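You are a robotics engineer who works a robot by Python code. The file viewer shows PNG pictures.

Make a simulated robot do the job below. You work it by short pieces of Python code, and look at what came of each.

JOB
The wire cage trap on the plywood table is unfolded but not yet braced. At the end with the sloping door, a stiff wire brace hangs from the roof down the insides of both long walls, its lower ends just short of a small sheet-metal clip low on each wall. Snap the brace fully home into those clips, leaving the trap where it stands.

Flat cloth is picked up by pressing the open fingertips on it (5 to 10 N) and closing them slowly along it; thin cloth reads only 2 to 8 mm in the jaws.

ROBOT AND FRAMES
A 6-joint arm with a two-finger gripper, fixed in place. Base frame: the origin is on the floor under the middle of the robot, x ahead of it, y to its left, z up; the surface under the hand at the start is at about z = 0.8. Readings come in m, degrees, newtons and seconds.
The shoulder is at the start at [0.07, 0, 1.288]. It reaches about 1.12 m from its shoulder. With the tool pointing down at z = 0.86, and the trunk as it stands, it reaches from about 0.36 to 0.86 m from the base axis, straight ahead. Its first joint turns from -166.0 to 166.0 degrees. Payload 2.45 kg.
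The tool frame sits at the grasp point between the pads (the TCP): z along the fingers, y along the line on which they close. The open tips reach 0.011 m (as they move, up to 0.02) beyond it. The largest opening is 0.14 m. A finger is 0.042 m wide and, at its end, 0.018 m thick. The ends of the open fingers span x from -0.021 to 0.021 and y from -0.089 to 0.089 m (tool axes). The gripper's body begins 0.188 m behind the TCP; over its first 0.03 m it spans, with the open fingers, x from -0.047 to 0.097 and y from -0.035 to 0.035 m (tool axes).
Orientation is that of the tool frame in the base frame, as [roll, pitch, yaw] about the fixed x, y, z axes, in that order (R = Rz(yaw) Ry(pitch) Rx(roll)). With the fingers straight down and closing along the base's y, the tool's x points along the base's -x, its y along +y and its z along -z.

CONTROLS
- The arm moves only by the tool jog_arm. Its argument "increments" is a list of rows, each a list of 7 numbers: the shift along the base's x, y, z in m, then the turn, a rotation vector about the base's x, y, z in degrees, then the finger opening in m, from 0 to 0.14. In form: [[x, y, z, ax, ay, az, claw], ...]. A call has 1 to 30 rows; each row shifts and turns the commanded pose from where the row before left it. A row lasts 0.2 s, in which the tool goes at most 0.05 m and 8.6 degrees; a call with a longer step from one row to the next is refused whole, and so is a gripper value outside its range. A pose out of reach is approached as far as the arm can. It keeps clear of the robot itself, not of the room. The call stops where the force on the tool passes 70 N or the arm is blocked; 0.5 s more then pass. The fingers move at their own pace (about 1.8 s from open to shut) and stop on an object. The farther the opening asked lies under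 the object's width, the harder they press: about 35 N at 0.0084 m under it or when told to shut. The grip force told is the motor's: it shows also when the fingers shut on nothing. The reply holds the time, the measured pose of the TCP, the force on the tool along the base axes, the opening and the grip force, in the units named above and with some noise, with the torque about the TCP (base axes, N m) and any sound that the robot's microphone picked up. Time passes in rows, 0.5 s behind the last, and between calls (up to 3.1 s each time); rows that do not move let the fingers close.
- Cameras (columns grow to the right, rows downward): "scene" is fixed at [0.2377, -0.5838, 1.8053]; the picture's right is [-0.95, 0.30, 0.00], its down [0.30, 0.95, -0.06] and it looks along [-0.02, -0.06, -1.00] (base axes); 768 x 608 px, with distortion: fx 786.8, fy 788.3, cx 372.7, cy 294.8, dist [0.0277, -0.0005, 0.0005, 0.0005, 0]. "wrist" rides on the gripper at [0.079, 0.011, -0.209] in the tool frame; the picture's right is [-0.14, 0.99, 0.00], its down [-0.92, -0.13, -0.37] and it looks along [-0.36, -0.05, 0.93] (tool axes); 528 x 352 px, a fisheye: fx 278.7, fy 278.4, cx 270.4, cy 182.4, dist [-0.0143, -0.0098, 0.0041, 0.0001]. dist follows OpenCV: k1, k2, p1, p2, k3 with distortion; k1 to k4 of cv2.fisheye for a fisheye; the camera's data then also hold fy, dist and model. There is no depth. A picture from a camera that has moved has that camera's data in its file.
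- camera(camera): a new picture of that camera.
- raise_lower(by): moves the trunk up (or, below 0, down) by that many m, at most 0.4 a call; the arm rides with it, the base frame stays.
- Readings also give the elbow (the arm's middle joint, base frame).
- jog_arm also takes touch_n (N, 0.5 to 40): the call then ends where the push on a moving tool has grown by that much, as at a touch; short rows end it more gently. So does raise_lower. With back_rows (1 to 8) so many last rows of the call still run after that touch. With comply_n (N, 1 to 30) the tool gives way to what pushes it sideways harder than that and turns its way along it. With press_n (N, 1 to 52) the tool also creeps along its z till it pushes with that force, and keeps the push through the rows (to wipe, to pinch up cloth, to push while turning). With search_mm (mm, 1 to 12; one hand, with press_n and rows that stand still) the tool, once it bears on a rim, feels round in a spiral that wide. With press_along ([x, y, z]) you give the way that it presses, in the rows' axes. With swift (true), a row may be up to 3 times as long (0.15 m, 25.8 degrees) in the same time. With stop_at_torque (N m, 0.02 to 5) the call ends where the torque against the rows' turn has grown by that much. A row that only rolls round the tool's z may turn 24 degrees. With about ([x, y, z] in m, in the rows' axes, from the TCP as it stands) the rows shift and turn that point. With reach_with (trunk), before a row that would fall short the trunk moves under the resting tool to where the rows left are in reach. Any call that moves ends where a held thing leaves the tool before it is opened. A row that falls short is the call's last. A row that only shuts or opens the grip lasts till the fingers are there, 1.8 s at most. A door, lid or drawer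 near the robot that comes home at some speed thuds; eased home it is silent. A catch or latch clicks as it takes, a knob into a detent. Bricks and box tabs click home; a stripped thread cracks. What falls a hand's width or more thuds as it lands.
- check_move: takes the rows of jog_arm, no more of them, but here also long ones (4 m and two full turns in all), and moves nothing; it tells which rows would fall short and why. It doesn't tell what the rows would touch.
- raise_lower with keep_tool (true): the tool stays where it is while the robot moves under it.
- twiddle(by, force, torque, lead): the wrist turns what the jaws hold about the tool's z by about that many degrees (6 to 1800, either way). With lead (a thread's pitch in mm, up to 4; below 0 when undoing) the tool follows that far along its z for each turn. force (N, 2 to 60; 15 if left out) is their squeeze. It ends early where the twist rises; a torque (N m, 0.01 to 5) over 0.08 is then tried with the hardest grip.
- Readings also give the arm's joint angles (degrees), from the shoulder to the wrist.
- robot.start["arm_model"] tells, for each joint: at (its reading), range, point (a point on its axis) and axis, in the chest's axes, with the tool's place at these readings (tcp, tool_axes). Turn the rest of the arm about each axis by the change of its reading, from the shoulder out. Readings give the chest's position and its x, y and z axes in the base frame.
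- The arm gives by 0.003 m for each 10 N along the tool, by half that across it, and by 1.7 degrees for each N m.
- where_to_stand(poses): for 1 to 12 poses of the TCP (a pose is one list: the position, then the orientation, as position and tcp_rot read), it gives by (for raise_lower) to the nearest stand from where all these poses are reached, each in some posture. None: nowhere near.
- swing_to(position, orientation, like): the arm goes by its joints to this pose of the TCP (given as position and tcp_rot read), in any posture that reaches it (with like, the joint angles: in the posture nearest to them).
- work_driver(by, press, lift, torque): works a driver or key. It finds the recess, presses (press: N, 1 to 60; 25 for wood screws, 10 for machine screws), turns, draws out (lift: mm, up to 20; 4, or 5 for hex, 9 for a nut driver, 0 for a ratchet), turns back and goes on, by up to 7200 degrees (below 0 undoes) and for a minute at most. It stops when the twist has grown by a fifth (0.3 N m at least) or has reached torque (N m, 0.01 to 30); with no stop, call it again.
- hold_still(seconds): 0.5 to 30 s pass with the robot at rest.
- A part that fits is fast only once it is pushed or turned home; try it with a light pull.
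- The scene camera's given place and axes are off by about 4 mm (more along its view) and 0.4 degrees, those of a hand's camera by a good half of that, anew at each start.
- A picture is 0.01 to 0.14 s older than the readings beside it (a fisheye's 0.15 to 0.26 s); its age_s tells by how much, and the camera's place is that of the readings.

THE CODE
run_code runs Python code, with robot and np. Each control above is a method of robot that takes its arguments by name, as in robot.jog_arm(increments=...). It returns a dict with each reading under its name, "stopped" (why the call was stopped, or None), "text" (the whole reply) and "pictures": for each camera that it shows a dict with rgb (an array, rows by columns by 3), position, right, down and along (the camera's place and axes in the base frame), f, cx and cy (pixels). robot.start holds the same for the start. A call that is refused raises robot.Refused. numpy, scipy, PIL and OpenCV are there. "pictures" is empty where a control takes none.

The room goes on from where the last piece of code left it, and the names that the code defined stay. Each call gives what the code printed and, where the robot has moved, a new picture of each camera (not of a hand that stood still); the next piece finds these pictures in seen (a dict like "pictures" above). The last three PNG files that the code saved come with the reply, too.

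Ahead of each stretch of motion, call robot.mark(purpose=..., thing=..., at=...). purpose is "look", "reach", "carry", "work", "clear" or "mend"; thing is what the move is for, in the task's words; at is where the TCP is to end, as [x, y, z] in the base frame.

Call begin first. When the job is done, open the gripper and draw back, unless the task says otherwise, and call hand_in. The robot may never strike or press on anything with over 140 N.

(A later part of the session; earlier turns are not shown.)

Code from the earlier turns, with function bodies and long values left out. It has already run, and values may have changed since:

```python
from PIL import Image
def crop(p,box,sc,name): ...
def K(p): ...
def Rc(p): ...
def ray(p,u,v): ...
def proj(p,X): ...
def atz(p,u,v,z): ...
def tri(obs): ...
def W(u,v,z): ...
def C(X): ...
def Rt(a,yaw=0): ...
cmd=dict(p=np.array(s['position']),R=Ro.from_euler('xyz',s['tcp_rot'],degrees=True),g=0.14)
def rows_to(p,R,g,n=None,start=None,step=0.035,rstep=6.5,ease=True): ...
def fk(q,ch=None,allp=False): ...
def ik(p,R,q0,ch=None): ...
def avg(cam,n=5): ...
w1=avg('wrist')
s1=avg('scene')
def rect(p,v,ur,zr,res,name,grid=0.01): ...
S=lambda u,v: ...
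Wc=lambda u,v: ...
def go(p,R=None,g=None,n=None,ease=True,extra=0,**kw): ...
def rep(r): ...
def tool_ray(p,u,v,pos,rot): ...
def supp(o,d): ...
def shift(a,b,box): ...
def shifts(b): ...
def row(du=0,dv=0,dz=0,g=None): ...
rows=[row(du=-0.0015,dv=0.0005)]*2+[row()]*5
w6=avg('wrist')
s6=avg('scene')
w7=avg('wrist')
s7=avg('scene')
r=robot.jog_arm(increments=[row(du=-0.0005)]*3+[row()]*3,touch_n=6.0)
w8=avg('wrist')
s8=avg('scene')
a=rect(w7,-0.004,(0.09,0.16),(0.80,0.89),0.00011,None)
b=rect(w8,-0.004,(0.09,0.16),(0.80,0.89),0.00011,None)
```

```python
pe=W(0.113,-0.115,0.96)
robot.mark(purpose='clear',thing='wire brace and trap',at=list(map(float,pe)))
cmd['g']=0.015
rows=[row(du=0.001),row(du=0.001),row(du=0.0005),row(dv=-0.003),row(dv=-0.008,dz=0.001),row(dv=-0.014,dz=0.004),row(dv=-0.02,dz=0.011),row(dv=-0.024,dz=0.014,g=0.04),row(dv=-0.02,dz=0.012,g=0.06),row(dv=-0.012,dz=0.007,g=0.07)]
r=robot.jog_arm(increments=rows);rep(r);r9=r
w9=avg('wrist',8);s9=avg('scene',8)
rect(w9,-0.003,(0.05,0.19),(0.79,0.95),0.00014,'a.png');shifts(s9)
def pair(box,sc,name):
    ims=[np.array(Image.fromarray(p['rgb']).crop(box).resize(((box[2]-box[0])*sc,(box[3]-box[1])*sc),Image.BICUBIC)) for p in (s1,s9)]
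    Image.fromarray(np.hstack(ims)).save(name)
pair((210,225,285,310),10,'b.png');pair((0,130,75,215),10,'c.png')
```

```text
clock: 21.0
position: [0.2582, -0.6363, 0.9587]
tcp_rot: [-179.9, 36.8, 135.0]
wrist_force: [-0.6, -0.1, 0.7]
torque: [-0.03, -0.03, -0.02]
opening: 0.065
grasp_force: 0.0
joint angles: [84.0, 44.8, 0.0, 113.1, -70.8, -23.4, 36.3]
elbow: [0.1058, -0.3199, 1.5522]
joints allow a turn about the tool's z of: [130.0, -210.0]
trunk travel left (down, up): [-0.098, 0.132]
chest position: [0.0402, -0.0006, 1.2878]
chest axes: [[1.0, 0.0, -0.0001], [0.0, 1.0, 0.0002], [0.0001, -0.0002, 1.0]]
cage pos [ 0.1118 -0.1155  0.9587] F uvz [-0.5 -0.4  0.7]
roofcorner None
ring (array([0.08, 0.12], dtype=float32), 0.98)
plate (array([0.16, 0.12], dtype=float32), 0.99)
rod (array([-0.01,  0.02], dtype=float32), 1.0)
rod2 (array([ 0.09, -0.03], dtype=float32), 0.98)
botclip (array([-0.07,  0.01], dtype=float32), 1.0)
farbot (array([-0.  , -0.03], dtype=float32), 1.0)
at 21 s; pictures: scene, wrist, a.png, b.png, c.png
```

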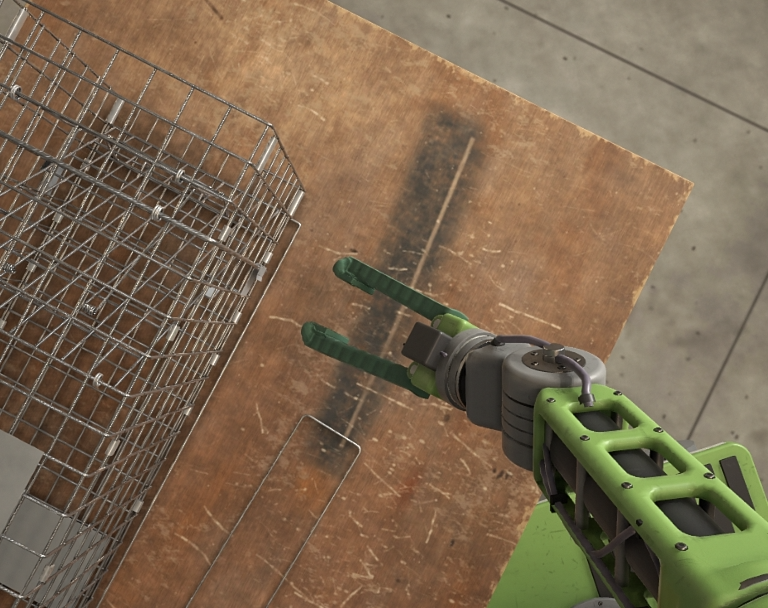

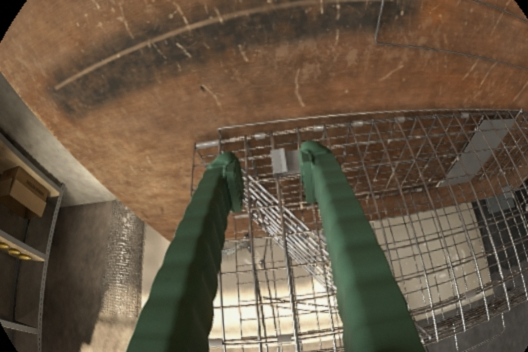

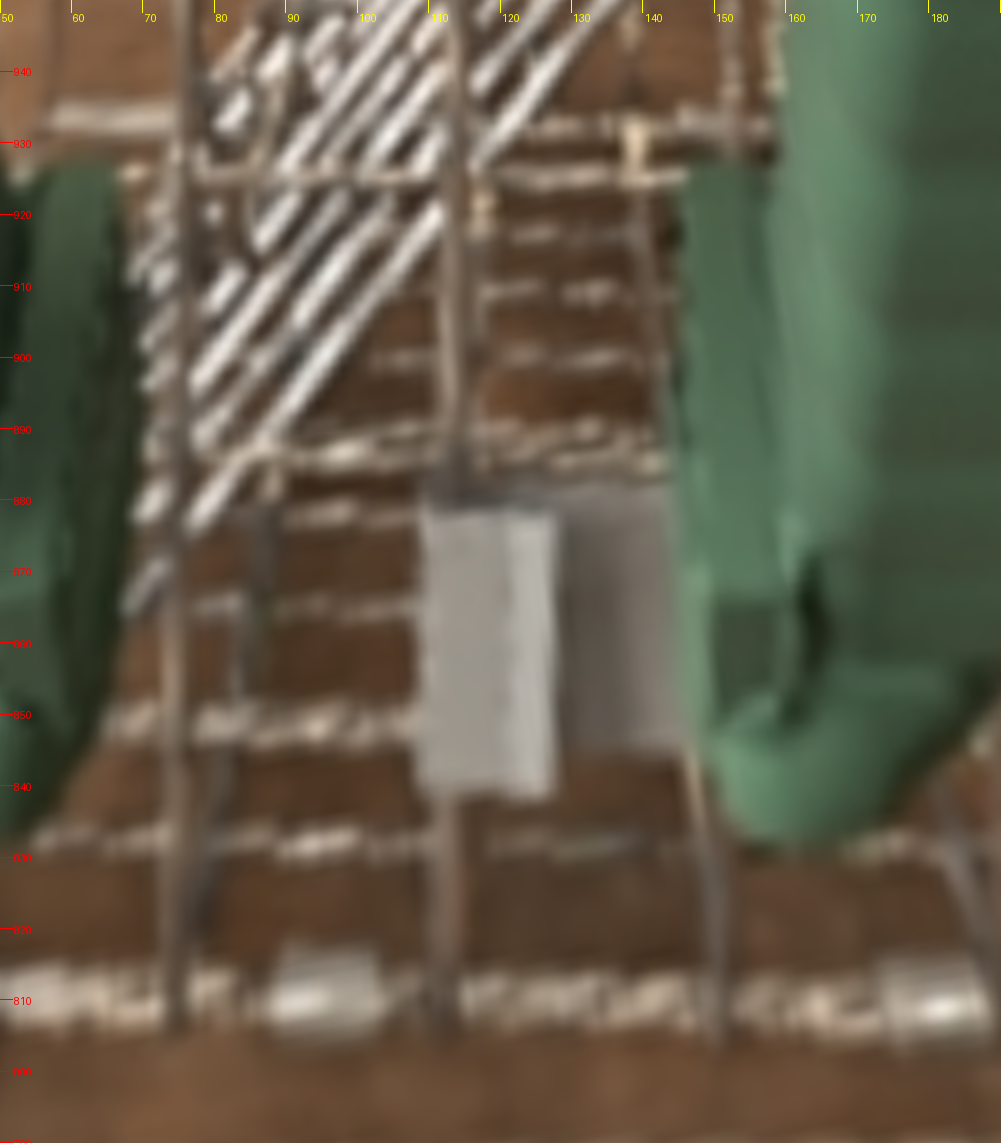

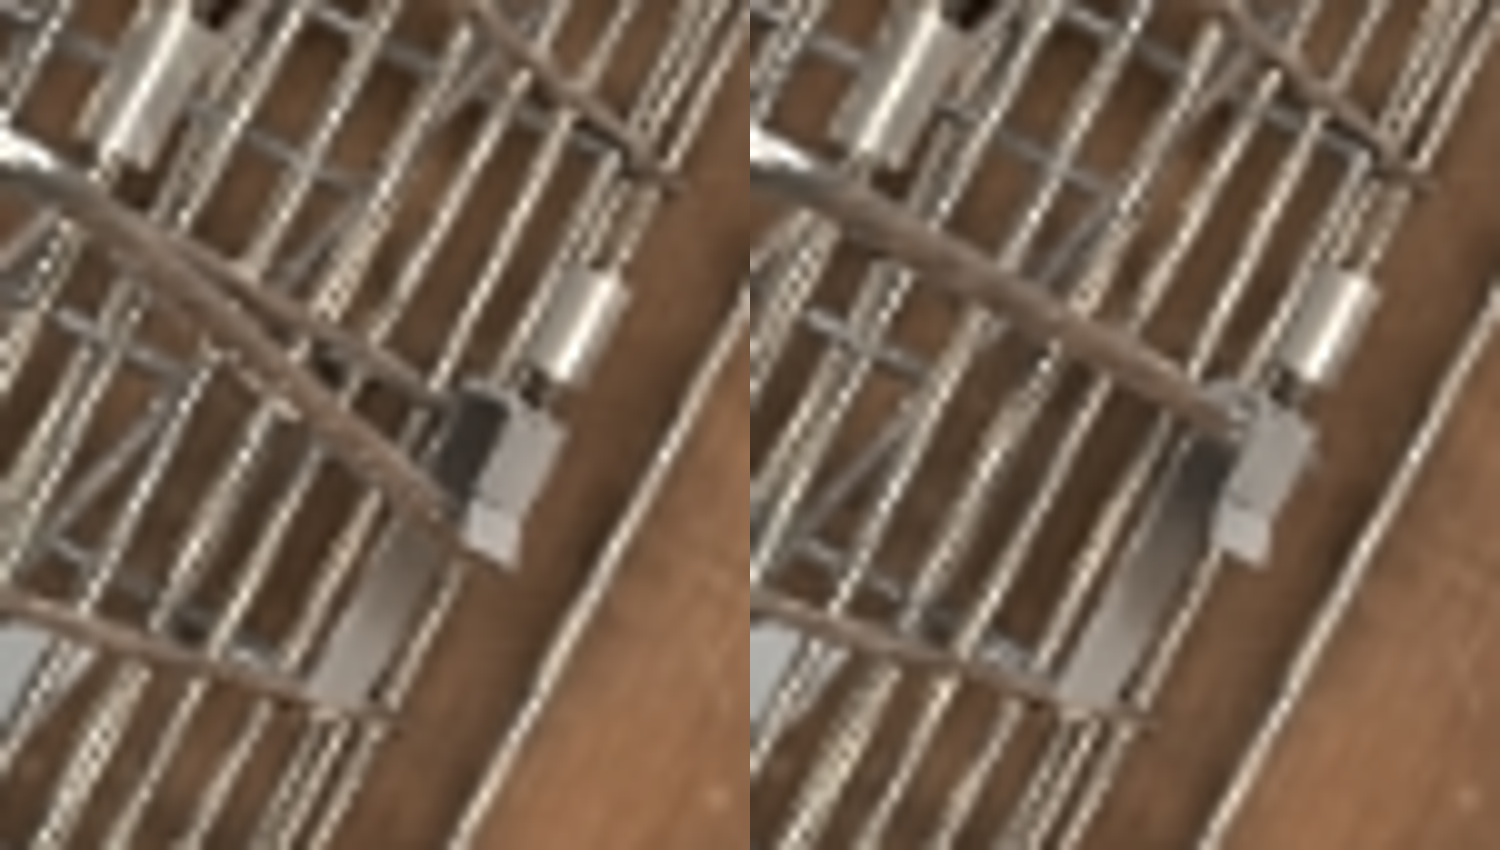

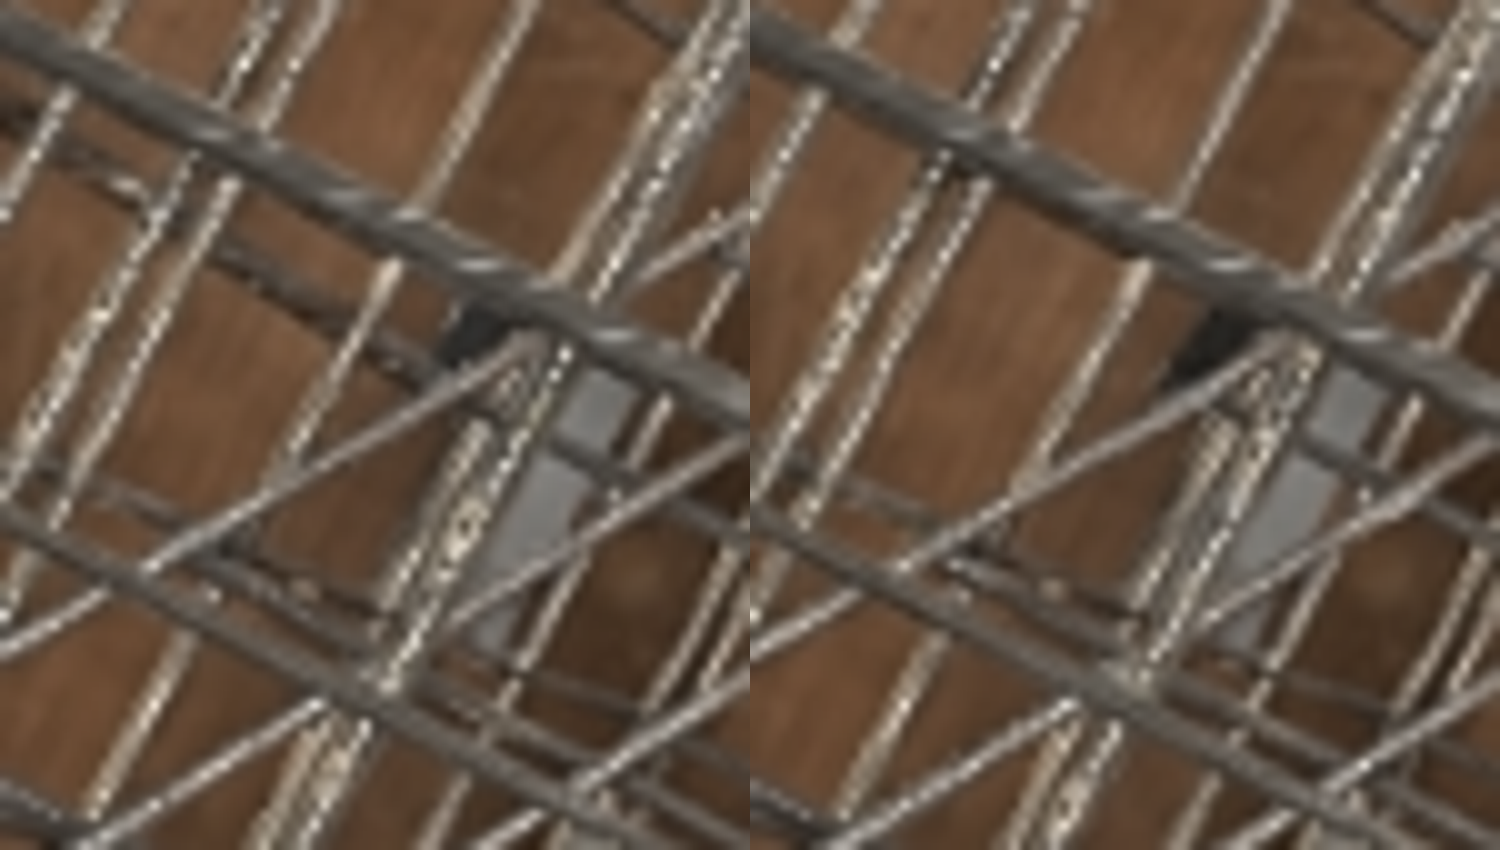

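```python
vf=0.2735
ims=[np.array(rect(p,vf,(0.06,0.17),(0.80,1.0),0.00022,None)) for p in (s1,s9)]
Image.fromarray(np.hstack(ims)).save('a.png')
ims=[np.array(rect(p,vf,(0.06,0.17),(0.80,1.0),0.00022,None)) for p in (w1,w9)]
Image.fromarray(np.hstack(ims)).save('b.png')
```

```text
at 21 s; pictures: a.png, b.png
```

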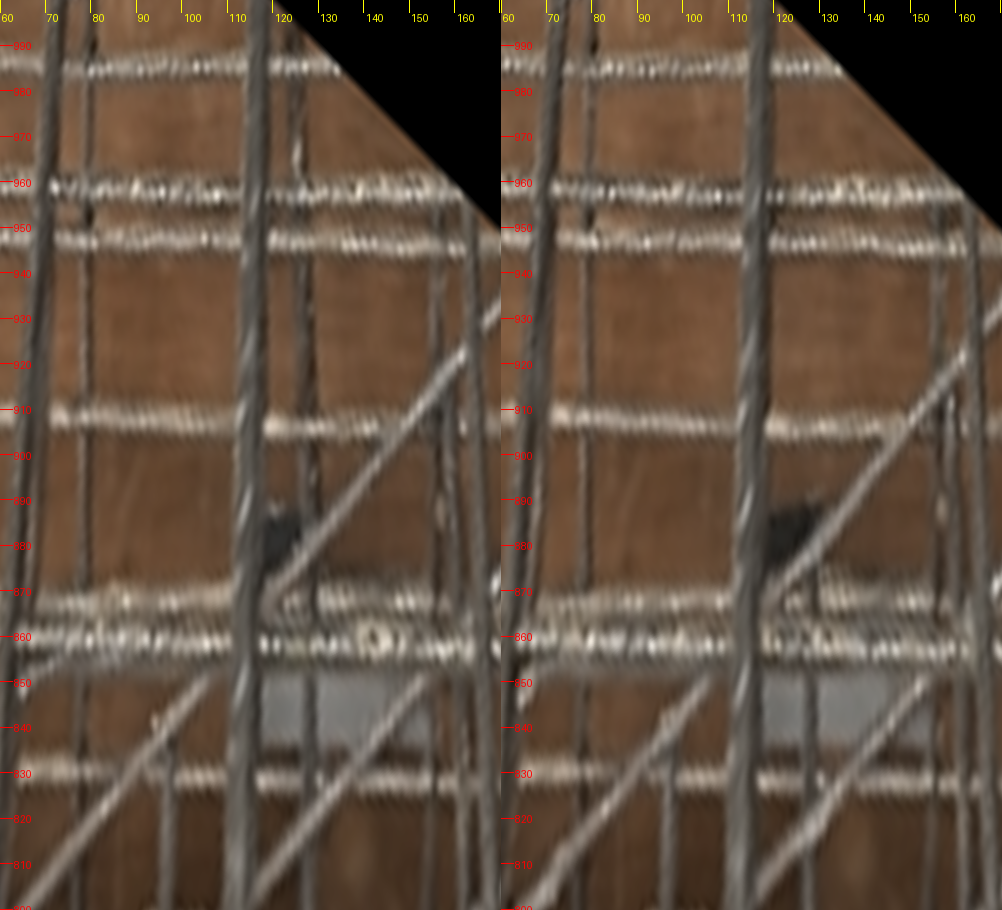

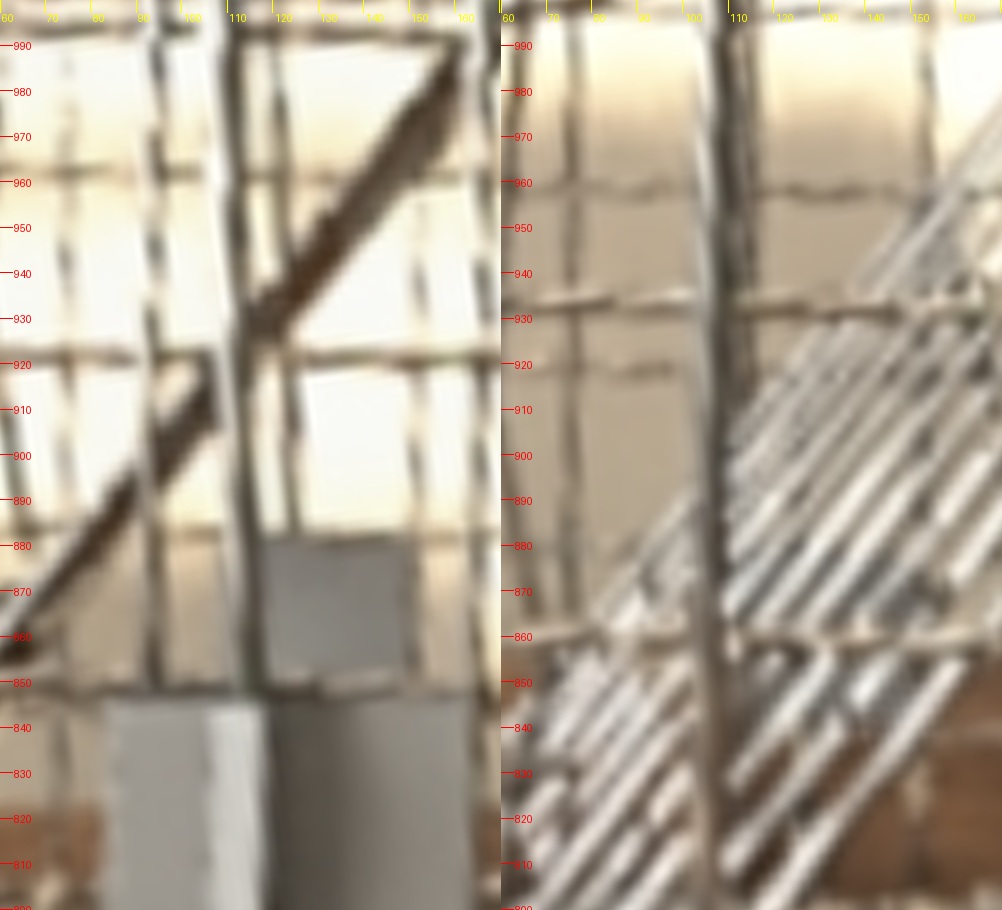

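Request:
hand_in()

```text
Handed in.
```

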